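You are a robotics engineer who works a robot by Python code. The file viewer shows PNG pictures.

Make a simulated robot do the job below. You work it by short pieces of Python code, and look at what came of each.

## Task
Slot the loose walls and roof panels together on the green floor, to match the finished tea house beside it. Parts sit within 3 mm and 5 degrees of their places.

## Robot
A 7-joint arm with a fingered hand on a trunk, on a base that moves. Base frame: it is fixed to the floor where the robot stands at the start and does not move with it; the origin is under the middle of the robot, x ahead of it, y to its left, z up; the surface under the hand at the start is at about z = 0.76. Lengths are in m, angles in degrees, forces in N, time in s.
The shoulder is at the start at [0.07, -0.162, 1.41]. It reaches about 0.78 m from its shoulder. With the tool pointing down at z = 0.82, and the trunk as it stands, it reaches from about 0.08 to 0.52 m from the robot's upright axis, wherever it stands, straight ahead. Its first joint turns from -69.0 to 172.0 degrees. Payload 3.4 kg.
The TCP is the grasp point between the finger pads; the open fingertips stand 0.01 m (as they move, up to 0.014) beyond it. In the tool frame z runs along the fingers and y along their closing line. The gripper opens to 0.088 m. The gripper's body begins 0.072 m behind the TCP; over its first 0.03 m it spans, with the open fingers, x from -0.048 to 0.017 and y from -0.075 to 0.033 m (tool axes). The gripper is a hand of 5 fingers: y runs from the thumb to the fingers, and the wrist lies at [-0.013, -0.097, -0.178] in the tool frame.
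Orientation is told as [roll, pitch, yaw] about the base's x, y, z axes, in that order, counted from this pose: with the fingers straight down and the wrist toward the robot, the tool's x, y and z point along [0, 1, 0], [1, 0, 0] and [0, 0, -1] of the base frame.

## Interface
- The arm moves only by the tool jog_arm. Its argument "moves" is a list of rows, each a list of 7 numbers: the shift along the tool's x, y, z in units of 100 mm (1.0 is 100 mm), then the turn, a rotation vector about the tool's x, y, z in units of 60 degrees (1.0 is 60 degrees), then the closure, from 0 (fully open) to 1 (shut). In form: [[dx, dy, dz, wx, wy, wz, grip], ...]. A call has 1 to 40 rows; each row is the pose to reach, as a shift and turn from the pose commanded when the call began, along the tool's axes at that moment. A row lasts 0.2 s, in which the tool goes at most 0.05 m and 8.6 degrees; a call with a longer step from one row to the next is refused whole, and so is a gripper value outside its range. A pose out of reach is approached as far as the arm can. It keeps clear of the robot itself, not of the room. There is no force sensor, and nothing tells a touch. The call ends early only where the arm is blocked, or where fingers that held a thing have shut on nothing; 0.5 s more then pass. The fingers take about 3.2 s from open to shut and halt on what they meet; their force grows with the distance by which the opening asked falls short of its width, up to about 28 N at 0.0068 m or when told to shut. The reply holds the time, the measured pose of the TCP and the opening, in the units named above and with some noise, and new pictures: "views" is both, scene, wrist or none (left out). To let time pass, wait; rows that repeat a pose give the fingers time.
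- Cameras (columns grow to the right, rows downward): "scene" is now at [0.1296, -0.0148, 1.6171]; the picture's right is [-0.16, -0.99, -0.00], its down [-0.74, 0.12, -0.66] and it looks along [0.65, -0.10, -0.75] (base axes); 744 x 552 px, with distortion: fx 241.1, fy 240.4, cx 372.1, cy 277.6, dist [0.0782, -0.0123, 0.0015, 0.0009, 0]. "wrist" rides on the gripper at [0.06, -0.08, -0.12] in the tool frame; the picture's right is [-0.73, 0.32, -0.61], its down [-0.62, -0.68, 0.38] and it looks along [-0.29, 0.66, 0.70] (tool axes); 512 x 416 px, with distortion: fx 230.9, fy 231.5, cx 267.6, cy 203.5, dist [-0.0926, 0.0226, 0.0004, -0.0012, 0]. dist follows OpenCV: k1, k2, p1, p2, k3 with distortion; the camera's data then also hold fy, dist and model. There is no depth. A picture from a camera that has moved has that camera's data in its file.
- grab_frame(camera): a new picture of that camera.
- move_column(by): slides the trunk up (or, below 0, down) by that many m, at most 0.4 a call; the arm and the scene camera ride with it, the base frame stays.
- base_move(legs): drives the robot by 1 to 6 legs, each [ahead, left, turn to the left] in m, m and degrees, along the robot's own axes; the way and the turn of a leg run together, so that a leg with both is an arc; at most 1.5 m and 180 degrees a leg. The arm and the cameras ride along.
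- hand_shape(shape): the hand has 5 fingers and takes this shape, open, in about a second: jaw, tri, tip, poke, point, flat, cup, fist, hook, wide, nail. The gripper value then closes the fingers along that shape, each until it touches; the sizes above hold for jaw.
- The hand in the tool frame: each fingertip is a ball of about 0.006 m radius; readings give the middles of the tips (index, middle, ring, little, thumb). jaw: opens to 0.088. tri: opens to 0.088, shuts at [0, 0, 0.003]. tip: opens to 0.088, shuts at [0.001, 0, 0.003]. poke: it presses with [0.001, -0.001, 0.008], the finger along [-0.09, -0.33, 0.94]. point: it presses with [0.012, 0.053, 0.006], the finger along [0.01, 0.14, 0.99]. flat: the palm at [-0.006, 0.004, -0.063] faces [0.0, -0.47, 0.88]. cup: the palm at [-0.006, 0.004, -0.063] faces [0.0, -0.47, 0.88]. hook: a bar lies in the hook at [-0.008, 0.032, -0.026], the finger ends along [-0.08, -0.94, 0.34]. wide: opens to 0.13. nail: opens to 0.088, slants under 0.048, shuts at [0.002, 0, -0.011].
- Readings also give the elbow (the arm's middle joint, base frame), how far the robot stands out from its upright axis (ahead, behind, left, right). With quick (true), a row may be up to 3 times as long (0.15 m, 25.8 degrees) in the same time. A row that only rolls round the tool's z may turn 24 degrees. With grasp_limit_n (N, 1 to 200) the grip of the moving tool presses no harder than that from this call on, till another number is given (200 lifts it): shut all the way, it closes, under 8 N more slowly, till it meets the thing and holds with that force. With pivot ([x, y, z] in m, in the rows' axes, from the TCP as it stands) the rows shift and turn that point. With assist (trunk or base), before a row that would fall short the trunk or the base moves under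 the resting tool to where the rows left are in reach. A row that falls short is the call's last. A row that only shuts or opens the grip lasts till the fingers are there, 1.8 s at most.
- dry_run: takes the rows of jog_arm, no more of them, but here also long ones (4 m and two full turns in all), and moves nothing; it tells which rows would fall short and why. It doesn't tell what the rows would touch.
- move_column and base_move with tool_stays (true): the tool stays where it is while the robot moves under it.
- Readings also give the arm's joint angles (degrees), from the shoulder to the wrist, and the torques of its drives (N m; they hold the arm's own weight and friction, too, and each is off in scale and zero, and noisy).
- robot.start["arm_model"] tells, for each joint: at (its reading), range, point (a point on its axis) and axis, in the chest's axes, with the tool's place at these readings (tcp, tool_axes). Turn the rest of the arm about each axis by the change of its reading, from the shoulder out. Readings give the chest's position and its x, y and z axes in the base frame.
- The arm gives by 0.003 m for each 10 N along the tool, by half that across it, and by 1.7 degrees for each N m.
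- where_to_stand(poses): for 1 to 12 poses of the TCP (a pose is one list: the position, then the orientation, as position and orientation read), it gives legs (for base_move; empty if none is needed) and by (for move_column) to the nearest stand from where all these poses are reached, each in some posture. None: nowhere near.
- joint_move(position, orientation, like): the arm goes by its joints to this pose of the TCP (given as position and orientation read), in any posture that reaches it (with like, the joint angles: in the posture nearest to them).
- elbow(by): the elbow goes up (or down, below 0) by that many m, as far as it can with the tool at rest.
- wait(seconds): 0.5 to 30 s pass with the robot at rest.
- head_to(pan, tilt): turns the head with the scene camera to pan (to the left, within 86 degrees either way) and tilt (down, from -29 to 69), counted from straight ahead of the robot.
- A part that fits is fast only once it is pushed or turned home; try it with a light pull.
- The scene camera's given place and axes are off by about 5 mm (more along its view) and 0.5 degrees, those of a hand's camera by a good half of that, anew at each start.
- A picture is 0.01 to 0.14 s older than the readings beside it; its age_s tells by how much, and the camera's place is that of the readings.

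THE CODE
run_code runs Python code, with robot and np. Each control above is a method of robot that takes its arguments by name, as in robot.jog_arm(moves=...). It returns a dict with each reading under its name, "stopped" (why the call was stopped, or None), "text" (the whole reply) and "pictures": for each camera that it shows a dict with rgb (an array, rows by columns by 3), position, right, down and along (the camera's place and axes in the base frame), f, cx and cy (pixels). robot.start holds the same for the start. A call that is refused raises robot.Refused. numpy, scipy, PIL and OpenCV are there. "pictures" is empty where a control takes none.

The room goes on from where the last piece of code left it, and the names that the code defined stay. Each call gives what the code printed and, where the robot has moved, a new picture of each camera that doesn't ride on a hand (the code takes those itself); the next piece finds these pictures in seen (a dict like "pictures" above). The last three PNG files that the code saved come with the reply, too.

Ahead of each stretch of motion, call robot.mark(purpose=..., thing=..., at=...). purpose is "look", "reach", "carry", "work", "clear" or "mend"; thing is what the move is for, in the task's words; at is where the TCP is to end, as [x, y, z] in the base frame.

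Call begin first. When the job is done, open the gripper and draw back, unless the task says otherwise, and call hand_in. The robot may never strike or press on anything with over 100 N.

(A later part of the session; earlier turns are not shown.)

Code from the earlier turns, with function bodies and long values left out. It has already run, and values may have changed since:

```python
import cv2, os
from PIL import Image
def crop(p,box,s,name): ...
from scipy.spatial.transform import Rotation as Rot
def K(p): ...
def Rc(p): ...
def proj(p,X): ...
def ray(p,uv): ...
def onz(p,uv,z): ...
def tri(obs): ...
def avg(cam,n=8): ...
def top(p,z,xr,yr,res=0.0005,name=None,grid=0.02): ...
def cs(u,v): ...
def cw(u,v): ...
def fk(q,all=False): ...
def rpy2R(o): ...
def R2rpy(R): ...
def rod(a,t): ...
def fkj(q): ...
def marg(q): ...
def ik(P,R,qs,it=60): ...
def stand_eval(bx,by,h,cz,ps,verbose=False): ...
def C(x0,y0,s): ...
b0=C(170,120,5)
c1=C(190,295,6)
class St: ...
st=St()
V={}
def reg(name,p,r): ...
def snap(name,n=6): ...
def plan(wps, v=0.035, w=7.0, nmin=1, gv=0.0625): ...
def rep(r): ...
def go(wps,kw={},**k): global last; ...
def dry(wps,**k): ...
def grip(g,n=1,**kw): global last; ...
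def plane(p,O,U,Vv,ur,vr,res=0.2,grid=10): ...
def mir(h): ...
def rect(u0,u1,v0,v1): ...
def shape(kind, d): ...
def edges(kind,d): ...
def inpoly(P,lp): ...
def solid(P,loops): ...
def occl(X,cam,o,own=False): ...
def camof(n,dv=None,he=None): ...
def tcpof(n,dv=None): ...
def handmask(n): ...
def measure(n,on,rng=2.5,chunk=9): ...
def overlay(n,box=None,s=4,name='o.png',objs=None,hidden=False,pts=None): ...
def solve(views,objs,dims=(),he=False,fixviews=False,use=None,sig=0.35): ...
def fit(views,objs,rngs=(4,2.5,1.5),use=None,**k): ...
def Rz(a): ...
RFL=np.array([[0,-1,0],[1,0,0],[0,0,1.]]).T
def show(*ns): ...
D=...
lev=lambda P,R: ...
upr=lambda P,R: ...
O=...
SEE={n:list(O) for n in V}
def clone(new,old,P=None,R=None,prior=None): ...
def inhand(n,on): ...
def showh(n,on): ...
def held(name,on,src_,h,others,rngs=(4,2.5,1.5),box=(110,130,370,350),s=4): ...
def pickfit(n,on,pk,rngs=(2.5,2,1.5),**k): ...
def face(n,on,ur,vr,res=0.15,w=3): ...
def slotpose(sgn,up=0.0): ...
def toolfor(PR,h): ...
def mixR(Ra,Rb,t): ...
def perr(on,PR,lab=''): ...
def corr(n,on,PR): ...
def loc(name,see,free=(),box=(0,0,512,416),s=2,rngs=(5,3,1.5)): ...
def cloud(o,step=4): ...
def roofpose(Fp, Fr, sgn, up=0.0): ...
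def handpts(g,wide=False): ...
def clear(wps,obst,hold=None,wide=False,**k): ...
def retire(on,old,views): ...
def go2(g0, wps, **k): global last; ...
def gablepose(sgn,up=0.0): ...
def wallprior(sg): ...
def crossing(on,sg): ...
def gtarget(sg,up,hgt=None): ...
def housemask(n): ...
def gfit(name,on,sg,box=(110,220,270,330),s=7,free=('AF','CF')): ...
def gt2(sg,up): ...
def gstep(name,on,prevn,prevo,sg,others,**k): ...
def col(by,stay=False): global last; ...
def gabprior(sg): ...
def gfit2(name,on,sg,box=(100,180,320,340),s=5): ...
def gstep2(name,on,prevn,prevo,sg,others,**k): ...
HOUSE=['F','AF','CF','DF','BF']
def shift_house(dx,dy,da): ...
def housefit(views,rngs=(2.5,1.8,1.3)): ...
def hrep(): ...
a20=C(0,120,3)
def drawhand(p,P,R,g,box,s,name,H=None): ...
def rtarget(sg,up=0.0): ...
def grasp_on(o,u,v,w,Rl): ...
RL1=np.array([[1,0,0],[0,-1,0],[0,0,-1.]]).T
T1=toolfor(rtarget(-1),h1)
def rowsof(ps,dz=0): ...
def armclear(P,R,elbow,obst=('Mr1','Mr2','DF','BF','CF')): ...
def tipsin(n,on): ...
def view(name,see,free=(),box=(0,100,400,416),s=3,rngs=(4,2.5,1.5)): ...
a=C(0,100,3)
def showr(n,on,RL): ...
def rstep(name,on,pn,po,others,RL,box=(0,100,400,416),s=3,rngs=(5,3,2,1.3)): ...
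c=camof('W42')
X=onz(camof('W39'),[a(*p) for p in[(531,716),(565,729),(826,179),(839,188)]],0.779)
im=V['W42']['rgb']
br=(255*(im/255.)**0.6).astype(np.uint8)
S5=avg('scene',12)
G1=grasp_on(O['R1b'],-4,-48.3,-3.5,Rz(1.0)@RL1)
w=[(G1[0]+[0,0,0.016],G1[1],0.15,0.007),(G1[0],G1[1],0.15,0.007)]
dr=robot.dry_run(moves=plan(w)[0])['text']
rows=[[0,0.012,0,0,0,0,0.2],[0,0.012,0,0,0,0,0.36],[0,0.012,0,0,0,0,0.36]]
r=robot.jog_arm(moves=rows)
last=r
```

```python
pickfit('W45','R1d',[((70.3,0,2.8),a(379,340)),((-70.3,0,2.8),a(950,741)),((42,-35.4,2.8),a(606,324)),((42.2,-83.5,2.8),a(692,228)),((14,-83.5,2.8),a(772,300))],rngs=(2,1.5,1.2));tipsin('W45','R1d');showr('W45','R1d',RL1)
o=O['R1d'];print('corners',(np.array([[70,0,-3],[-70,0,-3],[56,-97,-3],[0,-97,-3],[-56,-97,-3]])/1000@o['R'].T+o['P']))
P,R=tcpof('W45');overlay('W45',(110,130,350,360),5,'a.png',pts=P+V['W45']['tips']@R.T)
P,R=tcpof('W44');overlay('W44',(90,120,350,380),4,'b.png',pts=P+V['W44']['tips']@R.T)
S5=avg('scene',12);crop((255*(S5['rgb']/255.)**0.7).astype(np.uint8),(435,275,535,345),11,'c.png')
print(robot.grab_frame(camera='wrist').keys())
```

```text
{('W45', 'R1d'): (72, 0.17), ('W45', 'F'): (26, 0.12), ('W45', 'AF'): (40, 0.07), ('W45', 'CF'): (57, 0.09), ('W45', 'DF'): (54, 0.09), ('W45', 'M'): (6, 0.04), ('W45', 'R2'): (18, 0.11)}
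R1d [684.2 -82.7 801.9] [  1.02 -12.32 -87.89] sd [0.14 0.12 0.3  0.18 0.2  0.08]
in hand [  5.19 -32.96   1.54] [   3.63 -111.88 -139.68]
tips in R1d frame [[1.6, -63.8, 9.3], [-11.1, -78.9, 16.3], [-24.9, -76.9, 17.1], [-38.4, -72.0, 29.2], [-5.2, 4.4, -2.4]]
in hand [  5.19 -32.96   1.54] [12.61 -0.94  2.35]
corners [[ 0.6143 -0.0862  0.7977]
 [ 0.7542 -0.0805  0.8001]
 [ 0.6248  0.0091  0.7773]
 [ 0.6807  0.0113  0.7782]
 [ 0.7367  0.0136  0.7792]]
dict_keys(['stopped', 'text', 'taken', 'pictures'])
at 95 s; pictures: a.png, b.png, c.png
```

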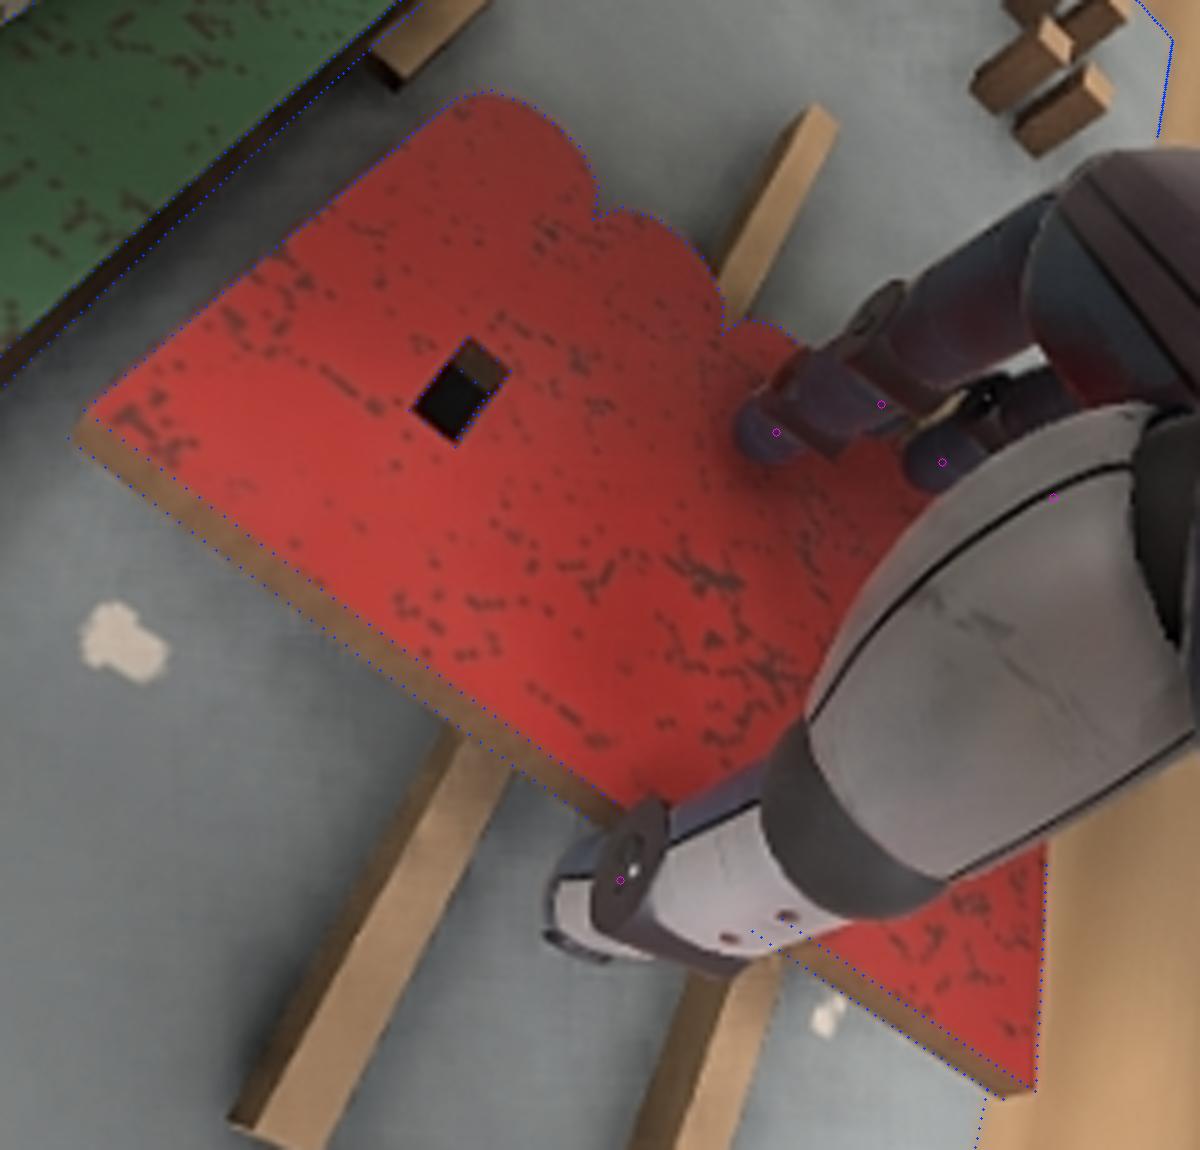

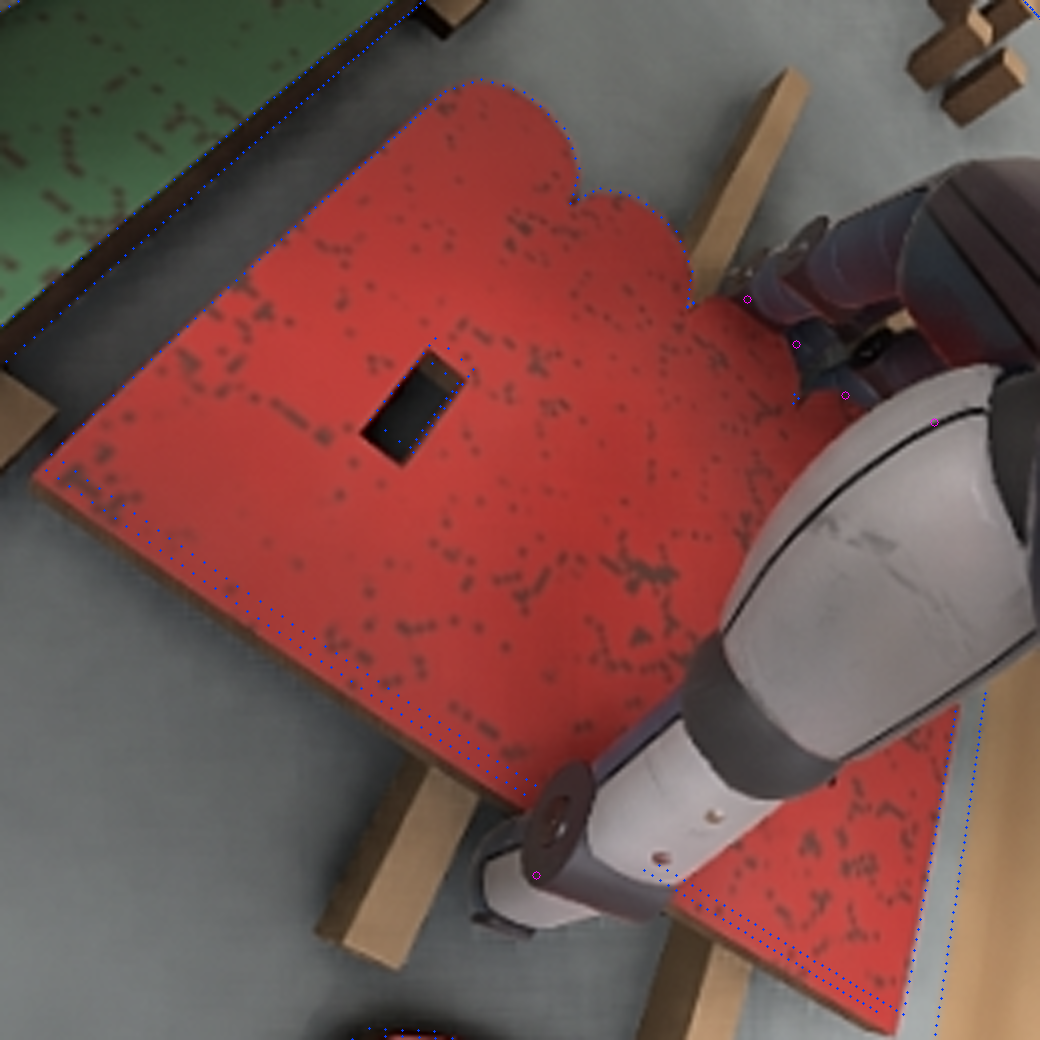

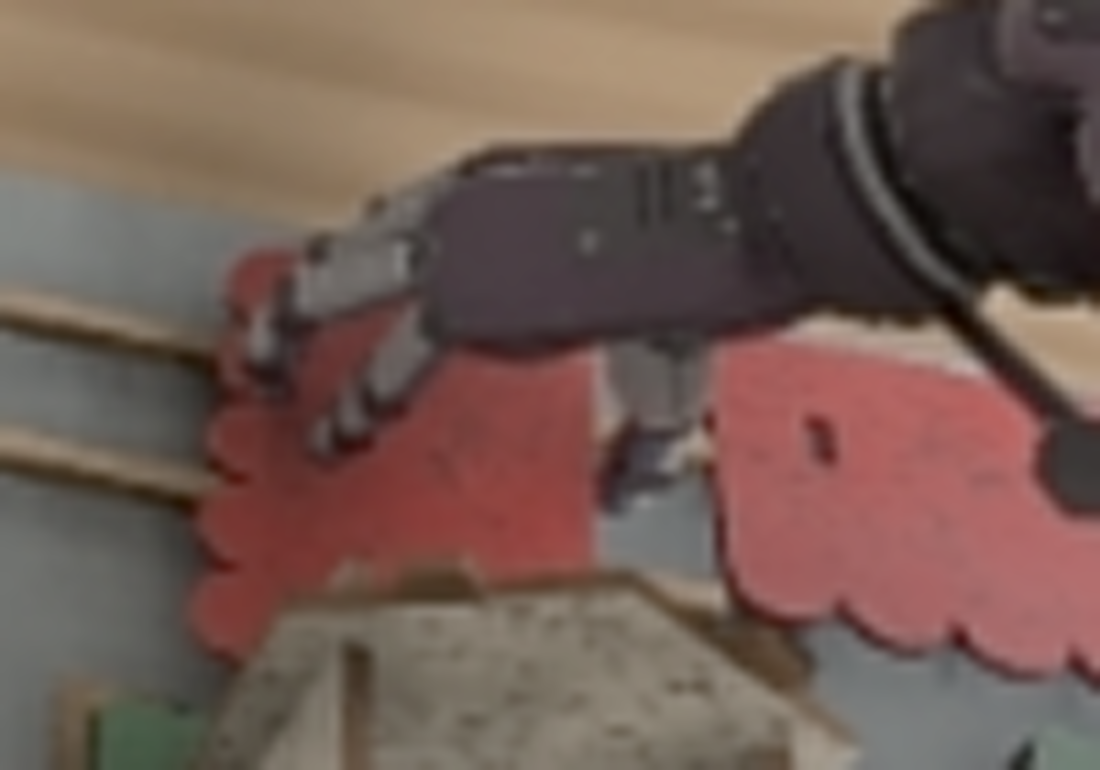

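```python
def side(n,x,yr=(-90,90),zr=(-90,25),res=0.3):
    P,R=tcpof(n);c=camof(n);c['rgb']=(255*(c['rgb']/255.)**0.55).astype(np.uint8)
    im=plane(c,P+R[:,0]*x,R[:,1],-R[:,2],yr,(-zr[1],-zr[0]),res)
    for t in V[n]['tips'][[0,4]]*1000: cv2.circle(im,(int((t[1]-yr[0])/res),int((t[2]-zr[0])/res)),int(6/res),(0,255,0),1)
    cv2.putText(im,n,(60,50),0,0.7,(255,255,0),2);return im
Image.fromarray(np.vstack([np.hstack([side(n,0.006,(-5,85),(-75,20),0.22) for n in ns]) for ns in(['W39','W40','W42'],['W41','W44','W12'])])).save('a.png')
Image.fromarray(np.vstack([np.hstack([side(n,0.0,(-90,0),(-75,20),0.22) for n in ns]) for ns in(['W39','W40','W42'],['W41','W44','W12'])])).save('b.png')
```

```text
at 95 s; pictures: a.png, b.png
```

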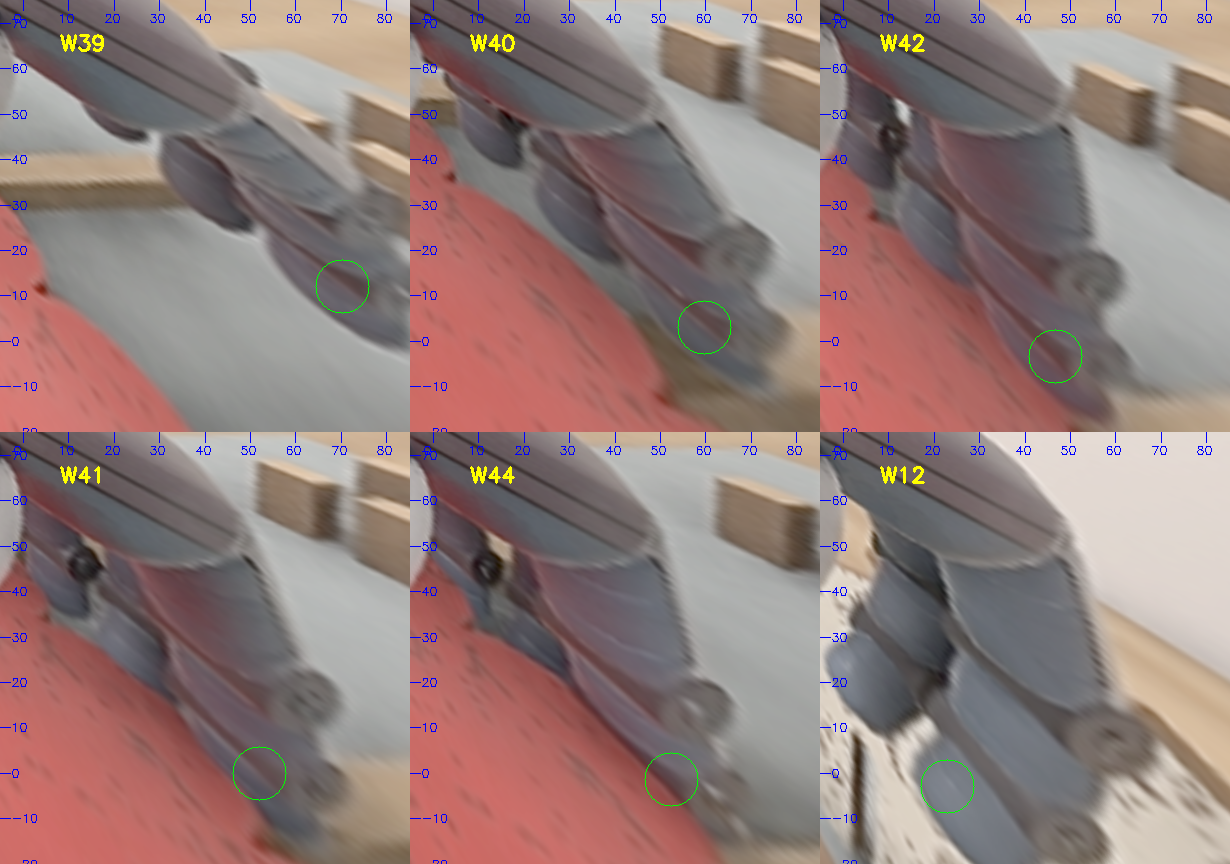

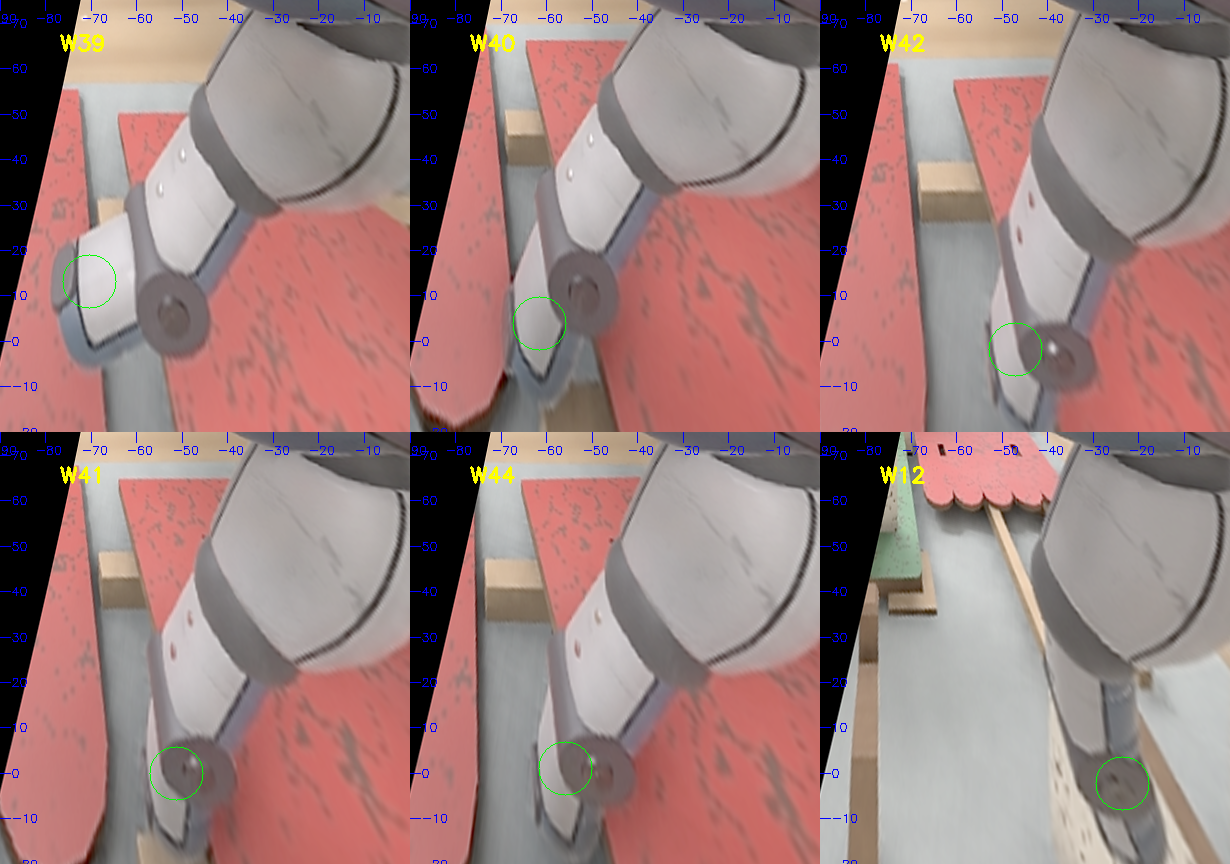

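```python
h=inhand('W45','R1d')
def r1pose(x,y,tilt): return np.array([x,y,0.782+min(0.095,0.076-y)*np.sin(np.radians(tilt))]),Rot.from_euler('xyz',[0,-tilt,-86],degrees=True).as_matrix()@RFL
for tl in(1.5,4,6):
    Pa,Ra=corr('W45','R1d',r1pose(0.6915,-0.011,tl));w=[(Pa,Ra,st.g,0.011)];dr=robot.dry_run(moves=plan(w)[0])['text'];print(tl,Pa,R2rpy(Ra),dr.split('\n')[0],armclear(Pa,Ra,[0.47,-0.12,1.07]))
    if dr.startswith('every'): break
clear(w,['DF','AF','CF','Mr1','Mr2'],wide=True)
```

```text
1.5 [0.6938 0.0211 0.7919] [  0.6047 -10.8502  96.0946] would fall short: row 5, 6, 7 (row 5: the arm is stretched; short by 0.007 m and 1.0 degrees; the last pose is in reach with the trunk moved by -0.15 m; with assist the robot looks for a place from which the rows are in reach) (50, 'DF')
4 [0.6938 0.0214 0.7943] [ 0.697  -8.3518 96.0792] would fall short: row 6, 7 (row 6: the arm is stretched; short by 0.006 m and 1.0 degrees; the last pose is in reach with the trunk moved by -0.15 m; with assist the robot looks for a place from which the rows are in reach) (53, 'DF')
6 [0.6937 0.0216 0.7962] [ 0.77   -6.3532 96.0698] every row is in reach (54, 'DF')
clearance hand/part: 43Mr2 41CF 38CF 37CF 37CF 39CF 40CF
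at 95 s; pictures: scene
```

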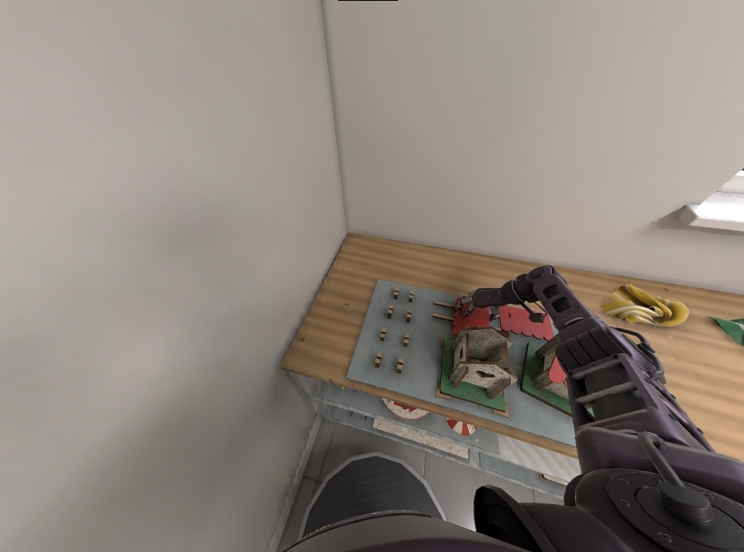

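```python
robot.mark(purpose='mend',thing='first roof panel',at=Pa.tolist())
go(w);print(last['fingertips'])
rstep('W46','R1e','W45','R1d',HOUSE+['M','R2'],RL1)
```

```text
t 97.0 stopped None pos [0.6927, 0.0212, 0.7969] [0.9, -5.9, 96.1] err mm [-1.  -0.4  0.7] gap 0.0864 
  q [50.7, 33.4, -35.6, 13.6, 98.0, -75.6, -109.3] tq [10.13, 2.51, 0.83, 1.95, 0.5, -0.12, -0.05] elbow [0.4889, -0.0732, 1.088]
[[0.0053, 0.046, 0.0031], [-0.0087, 0.0463, 0.0038], [-0.0229, 0.0482, 0.0001], [-0.0365, 0.0461, -0.0147], [0.0, -0.0527, 0.0008]]
{('W46', 'R1e'): (9, 0.27), ('W46', 'F'): (156, 0.06), ('W46', 'AF'): (62, 0.09), ('W46', 'DF'): (18, 0.16), ('W46', 'M'): (6, 0.16)}
R1e [691.2  -7.8 784.1] [ -0.32  -7.28 -86.92] sd [19.97  3.73  7.28  3.54 11.88  5.9 ]
in hand [  6.24 -29.63  10.89] [13.2  -0.44  3.12]
tips in R1e frame [[3.0, -71.8, 24.9], [-11.0, -73.0, 24.2], [-25.1, -74.8, 28.2], [-39.0, -70.1, 42.2], [-7.6, 24.4, 4.5]]
dv [ 1.85 -0.17  1.04  0.06 -0.1  -0.04] true-cmd [ 0.81 -0.61  1.73]
at 97 s; pictures: scene, a.png
```

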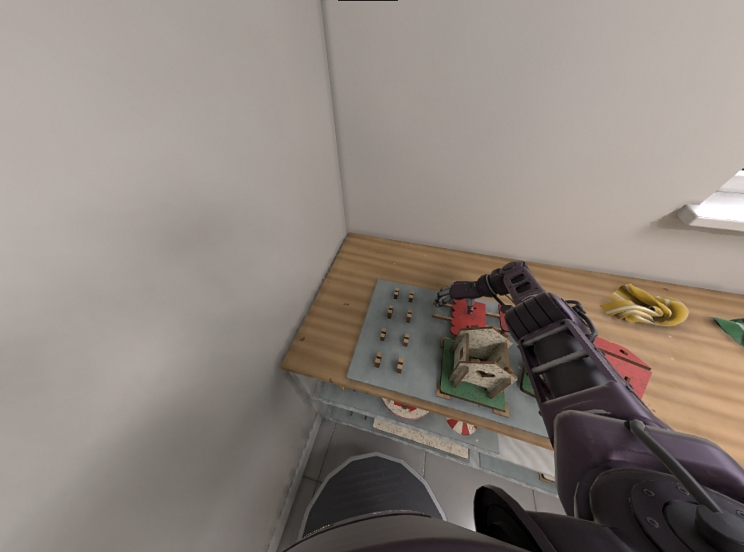

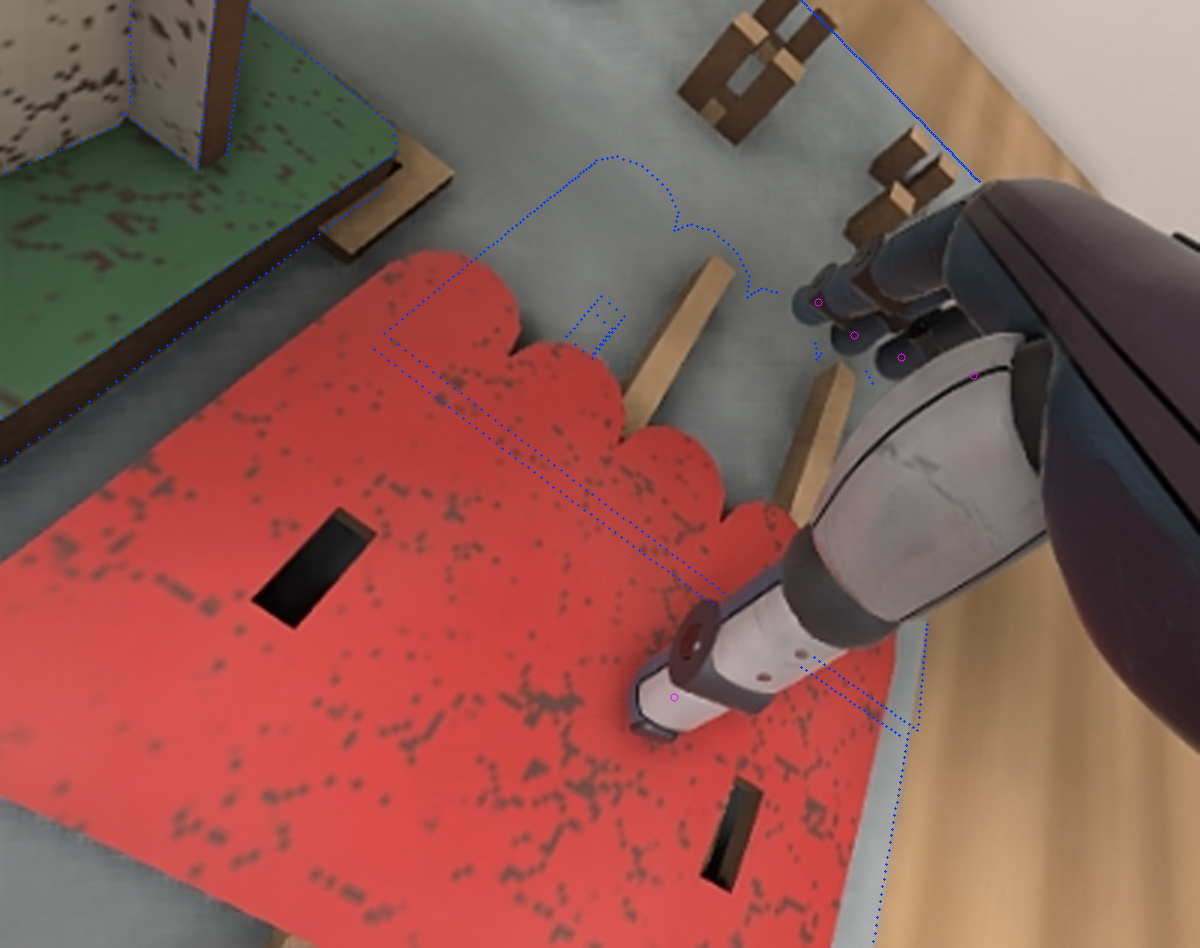

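```python
onsticks=lambda P,R:np.r_[lev(P,R),(P[2]-0.7818)/0.0003]
clone('R1e','R1b',prior=onsticks);V['W46']['dv']=np.zeros(6)
pickfit('W46','R1e',[((-42,-35.4,2.8),a(731,833)),((42,-35.4,2.8),a(314,568)),((42.2,-83.5,2.8),a(510,357)),((14,-83.5,2.8),a(618,443)),((-14,-83.5,2.8),a(721,522))],rngs=(2,1.5,1.2));tipsin('W46','R1e');print(V['W46']['dv'])
clone('R1c','R1b',prior=onsticks);b=C(90,120,4)
pickfit('W44','R1c',[((70.3,0,2.8),b(32,477)),((-70.3,0,2.8),b(895,1035)),((42,-35.4,2.8),b(414,407)),((42.2,-83.5,2.8),b(572,206))],rngs=(2,1.5,1.2));tipsin('W44','R1c')
br=lambda n:(255*(V[n]['rgb']/255.)**0.5).astype(np.uint8)
Image.fromarray(np.hstack([cv2.resize(br(n)[160:230,255:320],None,fx=10,fy=10,interpolation=cv2.INTER_CUBIC) for n in('W43','W44')])).save('a.png')
# table height from stains
for obs in([('W27',C(60,100,3)(134,95)),('W2',(151,114.3)),('W1',(171,181.5)),('W38',(248,143.5))],[('W0',b0(427,142)),('W1',c1(923,172)),('W18',C(60,100,3)(809,624)),('W20',a20(744,256))]):
    print(*tri([(camof(n),uv) for n,uv in obs]))
overlay('W46',(0,100,400,416),3,'b.png')
```

```text
{('W46', 'R1e'): (92, 0.08), ('W46', 'F'): (156, 0.06), ('W46', 'AF'): (62, 0.08), ('W46', 'DF'): (18, 0.21), ('W46', 'M'): (6, 0.15)}
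R1e [684.8 -78.8 782.1] [ -0.02   0.   -87.34] sd [0.1  0.12 0.2  0.05 0.04 0.06]
in hand [ 20.1  -99.39   5.7 ] [   4.83 -119.28 -132.33]
tips in R1e frame [[-6.2, -145.0, 17.5], [-20.1, -146.2, 16.6], [-34.3, -148.6, 20.3], [-48.3, -145.8, 34.7], [-17.4, -47.1, 9.5]]
[ 1.7812 -0.1009  0.8867  0.0781 -0.1061 -0.0418]
{('W44', 'R1c'): (84, 0.05), ('W44', 'F'): (30, 0.14), ('W44', 'AF'): (34, 0.05), ('W44', 'CF'): (272, 0.09), ('W44', 'DF'): (25, 0.08), ('W44', 'M'): (4, 0.11), ('W44', 'R2'): (15, 0.08)}
R1c [ 686.2 -102.5  782. ] [  0.     0.   -87.15] sd [0.06 0.05 0.14 0.05 0.05 0.04]
in hand [  5.51 -50.85  -1.95] [   2.11 -126.11 -126.8 ]
tips in R1c frame [[2.6, -103.4, -2.9], [-11.3, -103.2, -2.4], [-26.2, -101.1, -1.6], [-38.4, -97.3, 13.0], [-5.8, 4.9, -1.0]]
[0.6172 0.3526 0.7552] [array([ 0.8, -0.4]), array([-0.7, -0.1]), array([ 0.4, -0.2]), array([-0.5, -0.1])]
[ 0.8462 -0.1009  0.7577] [array([-0.2,  0.1]), array([0.1, 0.1]), array([ 0.2, -0.1]), array([-0., -0.])]
at 97 s; pictures: a.png, b.png
```

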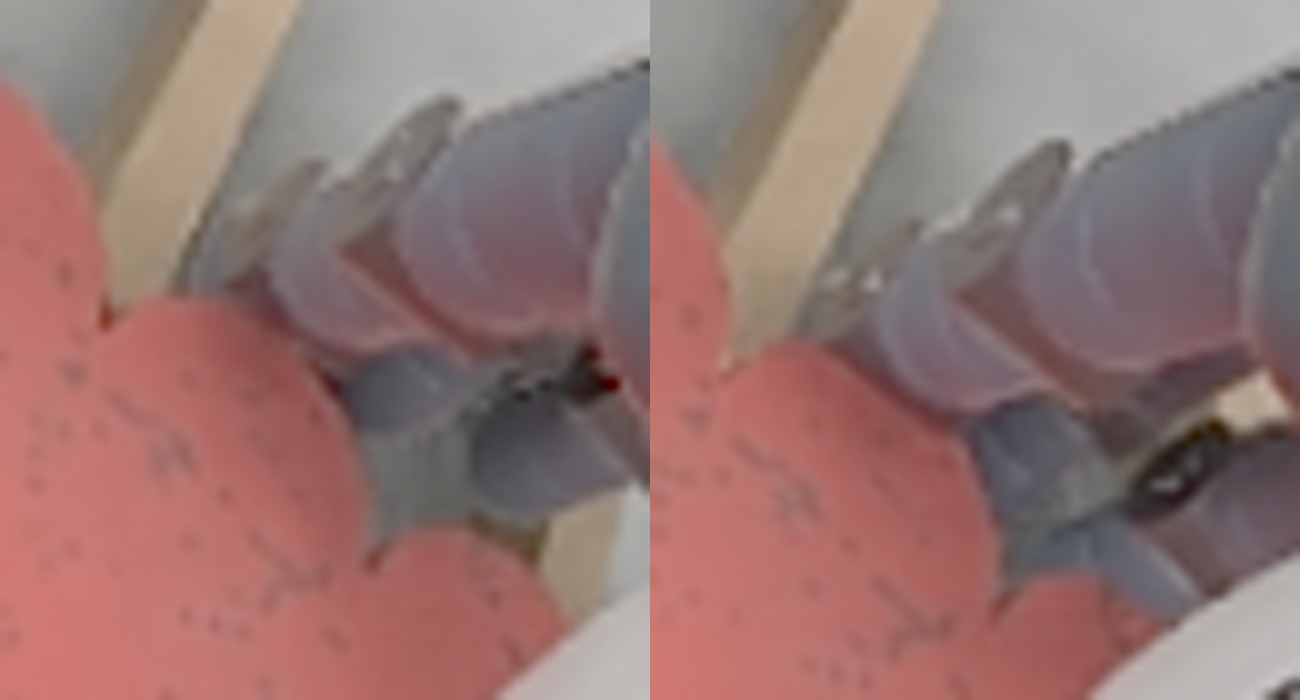

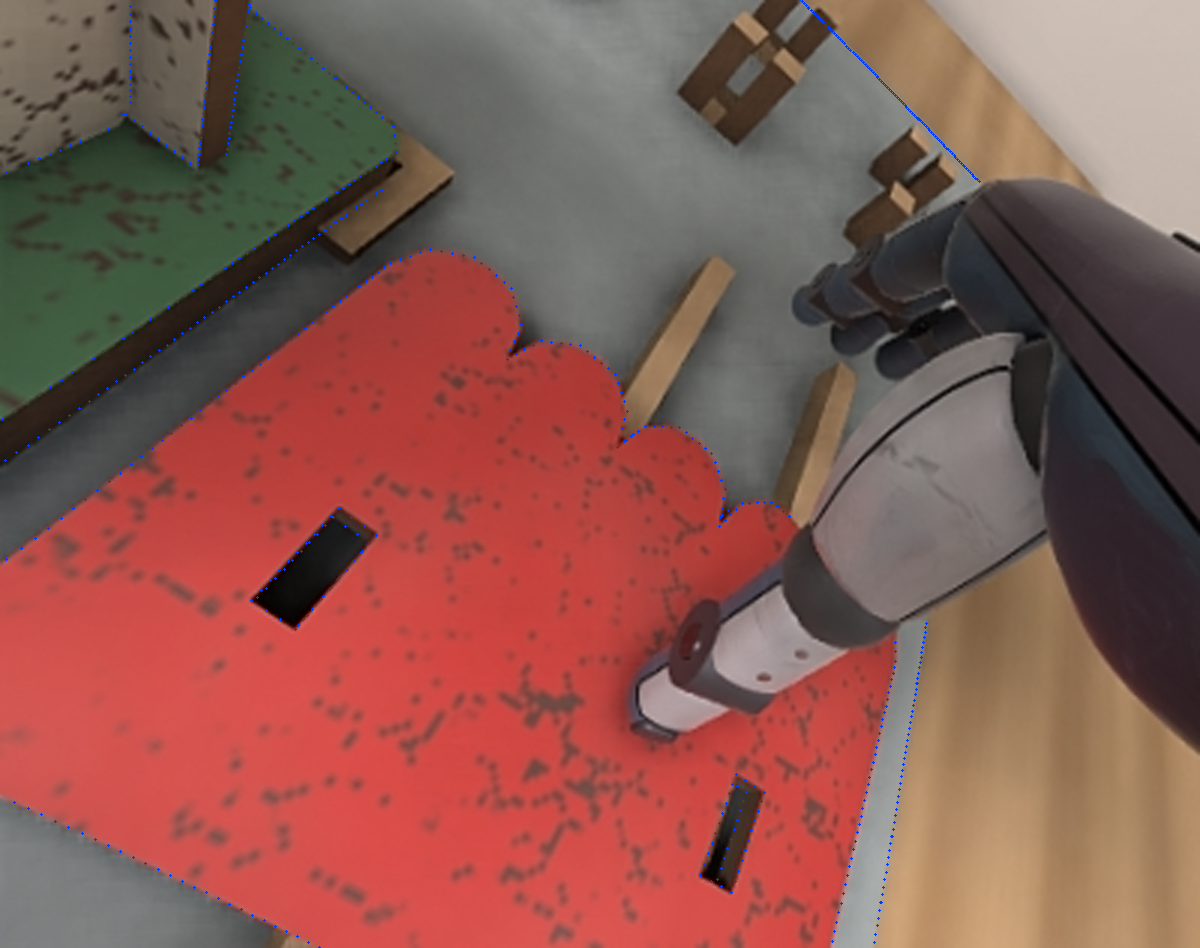

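```python
o=O['R1e'];dirv=Rz(95.3)[:,0]
Rp=rpy2R([0,-2,94.5]);th=np.array([0,-0.063,-0.006]);OFF=np.array([0,-0.0004,0.0003])
T0=o['P']+o['R']@np.array([-3.5,11,0])/1000;T0[2]=0.7818+0.002
Pst=T0-Rp@th-OFF;Pen=Pst+dirv*0.058;Pen[2]=0.7818-0.001-OFF[2];print(Pst,Pen)
w=[(st.P+[0,-0.004,0.007],st.R,0.33,0.01),(Pst+[0,0.002,0.016],Rp,0.13,0.025),(Pst,Rp,0.12,0.01),(Pst+dirv*0.047,Rp,0.12,0.014),(Pen,rpy2R([0,0,94.5]),0.17,0.008)]
dr=robot.dry_run(moves=plan(w)[0])['text'];print(dr);clear(w,['DF','AF','CF','Mr1','Mr2'],wide=True)
if dr.startswith('every'):
    robot.mark(purpose='mend',thing='first roof panel',at=Pen.tolist())
    go(w,kw=dict(grasp_limit_n=9));print(last['fingertips'])
    clone('R1f','R1e',o['P']+dirv*0.055,o['R'],prior=onsticks)
    view('W47',HOUSE+['M','R1f'],['R1f'],rngs=(5,3,2,1.3));tipsin('W47','R1f');show('R1f')
```

```text
[ 0.6839 -0.0262  0.7797] [0.6785 0.0315 0.7805]
every row is in reach
fingertips at the last pose, as now bent (base frame): [[0.67, 0.077, 0.777], [0.683, 0.08, 0.776], [0.697, 0.082, 0.78], [0.71, 0.081, 0.795], [0.682, -0.02, 0.78]]
clearance hand/part: 42CF 39CF 34CF 31CF 29CF 27CF 23CF 20CF 22CF 26CF 30CF
t 99.8 stopped None pos [0.6777, 0.0328, 0.781] [0.1, 0.0, 94.4] err mm [-0.8  1.3  0.5] gap 0.1036 
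  q [38.5, 38.9, -36.0, 41.2, 92.9, -66.7, -89.9] tq [10.65, 5.41, 2.96, 2.23, 0.53, -0.01, 0.01] elbow [0.4605, -0.1202, 1.0573]
[[0.0046, 0.0573, -0.0009], [-0.0091, 0.0597, -0.0033], [-0.0228, 0.0598, -0.0062], [-0.0363, 0.0544, -0.0215], [0.0001, -0.0597, -0.0043]]
{('W47', 'F'): (16, 0.02), ('W47', 'AF'): (227, 0.1), ('W47', 'DF'): (20, 0.09), ('W47', 'M'): (8, 0.08), ('W47', 'R1f'): (59, 0.1)}
dv [ 0.41 -0.04 -0.9  -0.02 -0.21  0.04] true-cmd [-0.39  1.23 -0.4 ]
tips in R1f frame [[3.3, -111.4, -1.2], [-10.3, -114.3, 1.3], [-24.0, -114.8, 4.2], [-37.6, -109.8, 19.5], [-4.6, 5.4, 2.4]]
R1f [677.7 -21.6 782. ] [ -0.04   0.06 -87.24] sd [0.11 0.16 0.21 0.05 0.05 0.09]
at 100 s; pictures: scene, a.png
```

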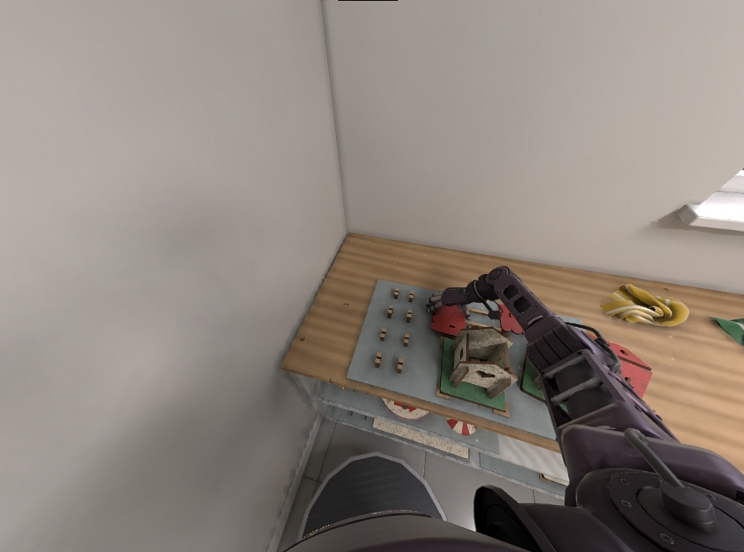

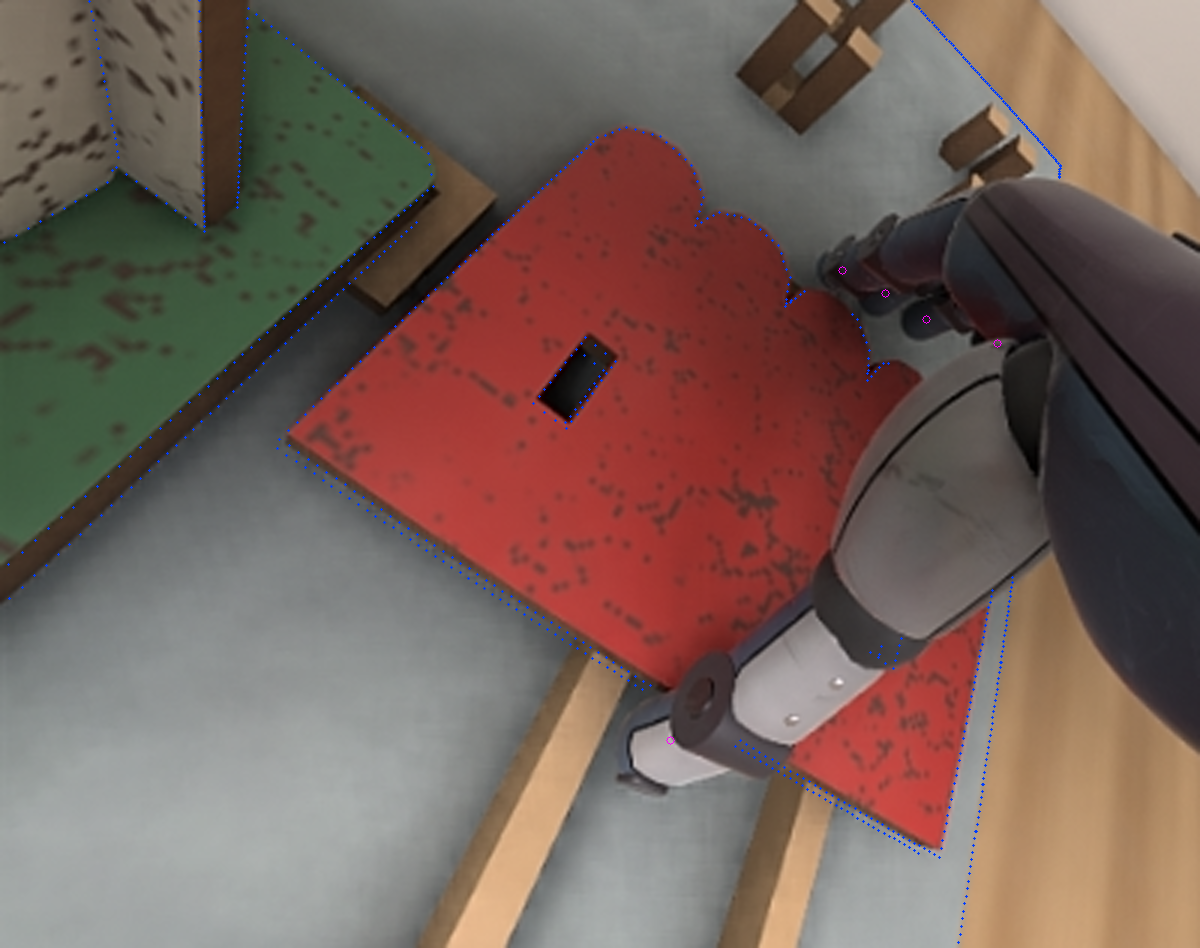

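```python
def rfit(n,on,RL,box=(0,100,400,416),s=3,seeds=None):
    # several starts, keep the one with most well-fitting edges
    P0,R0_=O[on]['P'].copy(),O[on]['R'].copy();best=None
    for dv_,dw,da in seeds or [(0,0,0),(3,0,0),(-3,0,0),(6,0,0),(-6,0,0),(0,-3,0),(0,3,0),(0,0,2.5),(0,0,-2.5)]:
        O[on]['P']=P0+R0_@np.array([0,dv_,dw])/1000;O[on]['R']=R0_@Rz(da)
        fit([n],[on],rngs=(4,2.5,1.5),use=[on],fixviews=True);M=np.array(measure(n,on,1.3))
        if not len(M): continue
        E=edges('roof',D)[M[:,0].astype(int)];X=(E[:,0]+M[:,1:2]*(E[:,1]-E[:,0]))@O[on]['R'].T+O[on]['P'];r=((proj(camof(n),X)-M[:,2:4])*M[:,4:6]).sum(1);sc=(M[:,6]*np.exp(-(r/0.35)**2)).sum()
        if best is None or sc>best[0]: best=(sc,O[on]['P'],O[on]['R'])
    O[on]['P'],O[on]['R']=best[1:];st_=fit([n],[on],rngs=(1.3,));print('score',round(best[0],1),st_[n,on]);show(on);showr(n,on,RL);tipsin(n,on);P,R=tcpof(n)
    print('true-cmd',((P-V[n]['cmdP'])*1000).round(2));overlay(n,box,s,'a.png',pts=P+V[n]['tips']@R.T)
def rstep(name,on,h,others,RL,prior=None,**k):
    snap(name);V[name]['sg']=[0.7]*3+[0.09]*3;V[name]['mask']=housemask(name);SEE[name]=[on]+others;P,R=tcpof(name);clone(on,'R1',P+R@h[0],R@h[1])
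    fit([name],[],rngs=(3,2),use=others);P,R=tcpof(name);clone(on,'R1',P+R@h[0],R@h[1],prior=prior);rfit(name,on,RL,**k)
rfit('W47','R1f',RL1)
Pn=st.P+st.R@[0.002,0,0.0008];Rn=Rz(1.2)@st.R
rows=plan([(Pn,Rn,0.19)])[0];rows=rows[-1:]+[rows[-1][:6]+[0.45]]*4
r=robot.jog_arm(moves=rows,grasp_limit_n=9);last=r;st.P,st.R,st.g=Pn,Rn,0.45;rep(r);print(r['fingertips'])
rstep('W48','R1g',(np.array([0.003,-0.049,0]),Rz(3)@RL1.T),HOUSE+['M'],RL1,prior=onsticks)
```

```text
score 71.9 (85, 0.05)
R1f [677.7 -20.4 781.7] [  0.01  -0.01 -87.25] sd [0.11 0.15 0.21 0.05 0.05 0.08]
in hand [  4.59 -52.98  -1.69] [0.06 0.01 1.71]
tips in R1f frame [[3.3, -110.2, -0.7], [-10.3, -113.0, 1.7], [-24.0, -113.5, 4.6], [-37.7, -108.5, 19.9], [-4.7, 6.6, 2.6]]
true-cmd [-0.38  1.24 -0.47]
t 101.5 stopped None pos [0.6753, 0.0335, 0.7822] [0.1, 0.1, 95.5] err mm [-1.2  2.1  2.5] gap 0.09 
  q [38.8, 38.9, -36.2, 41.0, 92.9, -67.4, -90.7] tq [7.68, 5.55, 1.92, 1.05, -0.04, 0.22, -0.12] elbow [0.4612, -0.118, 1.0606]
[[0.0051, 0.0513, 0.0011], [-0.0091, 0.0498, 0.0022], [-0.0224, 0.0474, 0.0002], [-0.0359, 0.0451, -0.0132], [-0.0003, -0.0569, -0.0008]]
score 71.2 (82, 0.06)
R1g [677.2 -18.3 781.9] [ -0.01   0.01 -88.21] sd [0.1  0.16 0.2  0.05 0.05 0.08]
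in hand [  4.66 -51.64   0.2 ] [0.02 0.   3.88]
tips in R1g frame [[7.4, -102.7, -0.9], [-6.9, -102.1, -2.0], [-20.3, -100.6, 0.0], [-33.9, -99.3, 13.4], [-5.3, 4.9, 1.0]]
true-cmd [0.21 2.13 2.48]
at 102 s; pictures: scene, a.png
```

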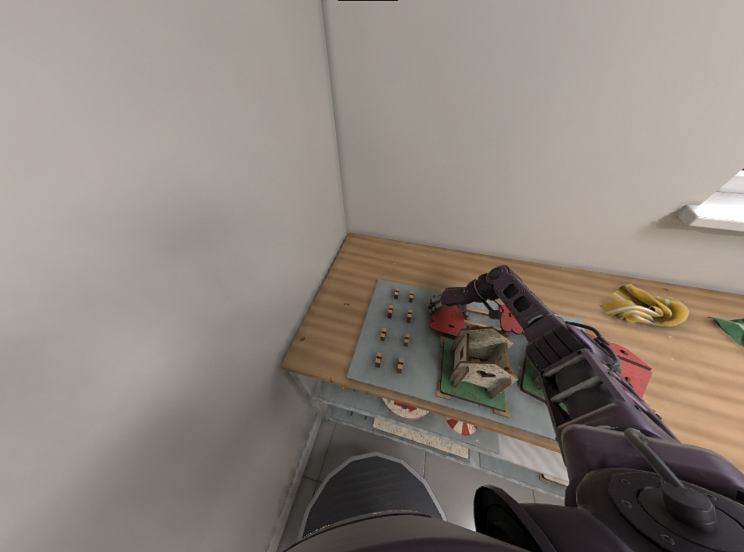

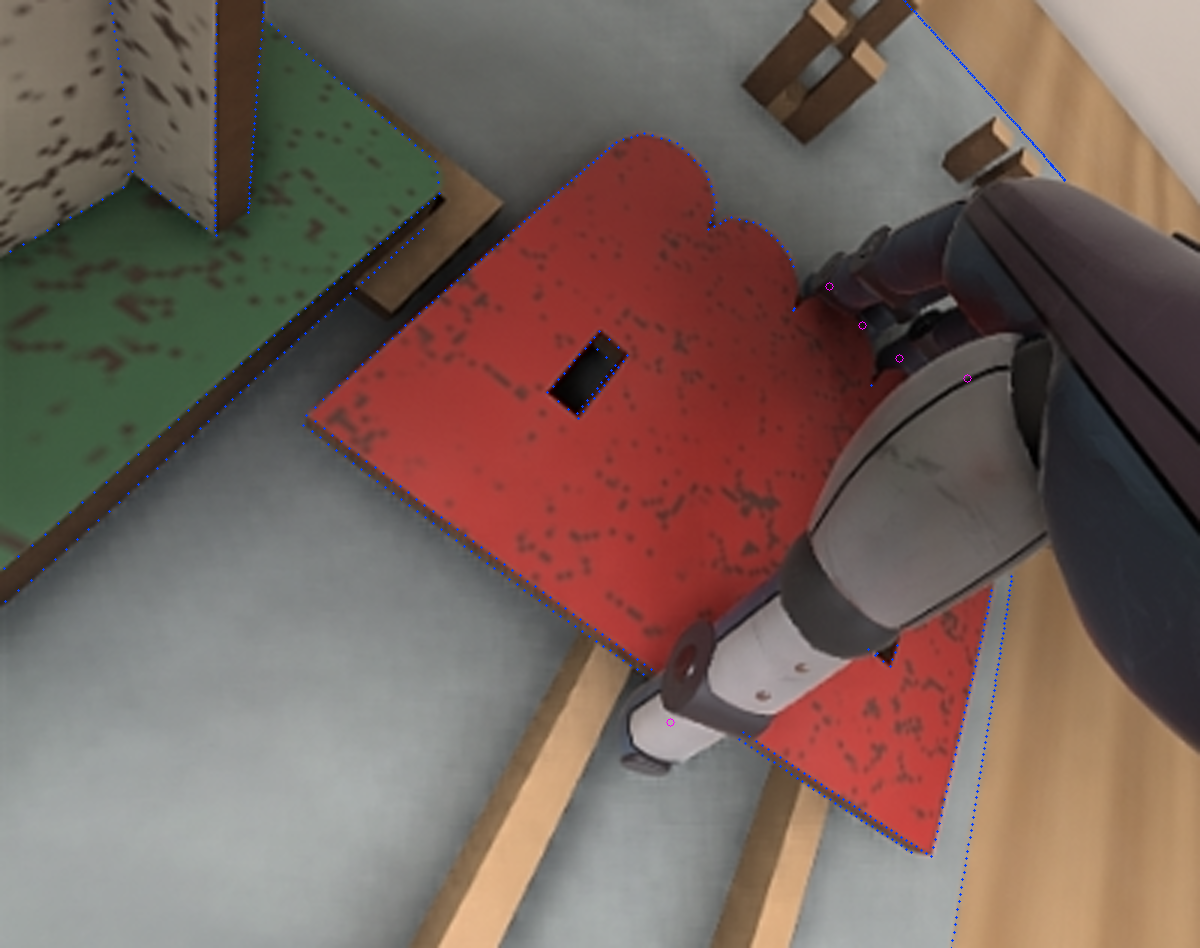

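```python
robot.mark(purpose='carry',thing='first roof panel',at=T1[0].tolist())
go([(st.P+[0,0,0.006],st.R,st.g)],v=0.003);print(last['fingertips'])
rstep('W49','R1h',inhand('W48','R1g'),HOUSE+['M'],RL1)
Image.fromarray(np.vstack([np.hstack([side(n,0.006,(-5,85),(-75,20),0.22) for n in['W47','W48','W49']]),np.hstack([side(n,0.0,(-90,0),(-75,20),0.22) for n in['W47','W48','W49']])])).save('b.png')
```

```text
t 102.6 stopped None pos [0.6781, 0.0336, 0.7856] [0.2, 0.0, 95.4] err mm [ 1.6  2.2 -0.1] gap 0.0901 
  q [38.4, 39.6, -36.0, 42.8, 92.9, -67.6, -89.5] tq [10.25, 6.25, 2.96, 2.63, 0.48, -0.05, 0.06] elbow [0.4607, -0.1239, 1.0587]
[[0.0056, 0.0493, 0.003], [-0.0101, 0.0509, 0.0016], [-0.0225, 0.0444, 0.0014], [-0.0359, 0.0451, -0.0132], [-0.0002, -0.0543, 0.0005]]
score 69.7 (81, 0.07)
R1h [678.3 -15.6 781.5] [  0.18   0.03 -91.12] sd [0.25 0.28 0.51 0.2  0.2  0.1 ]
in hand [  3.31 -48.82   2.76] [-0.29 -0.56  6.47]
tips in R1h frame [[13.3, -97.2, -0.7], [-2.1, -100.6, 0.6], [-15.2, -95.5, 0.7], [-28.5, -97.8, 15.1], [-4.1, 5.0, 2.2]]
true-cmd [ 0.5   1.91 -1.67]
at 103 s; pictures: scene, a.png, b.png
```

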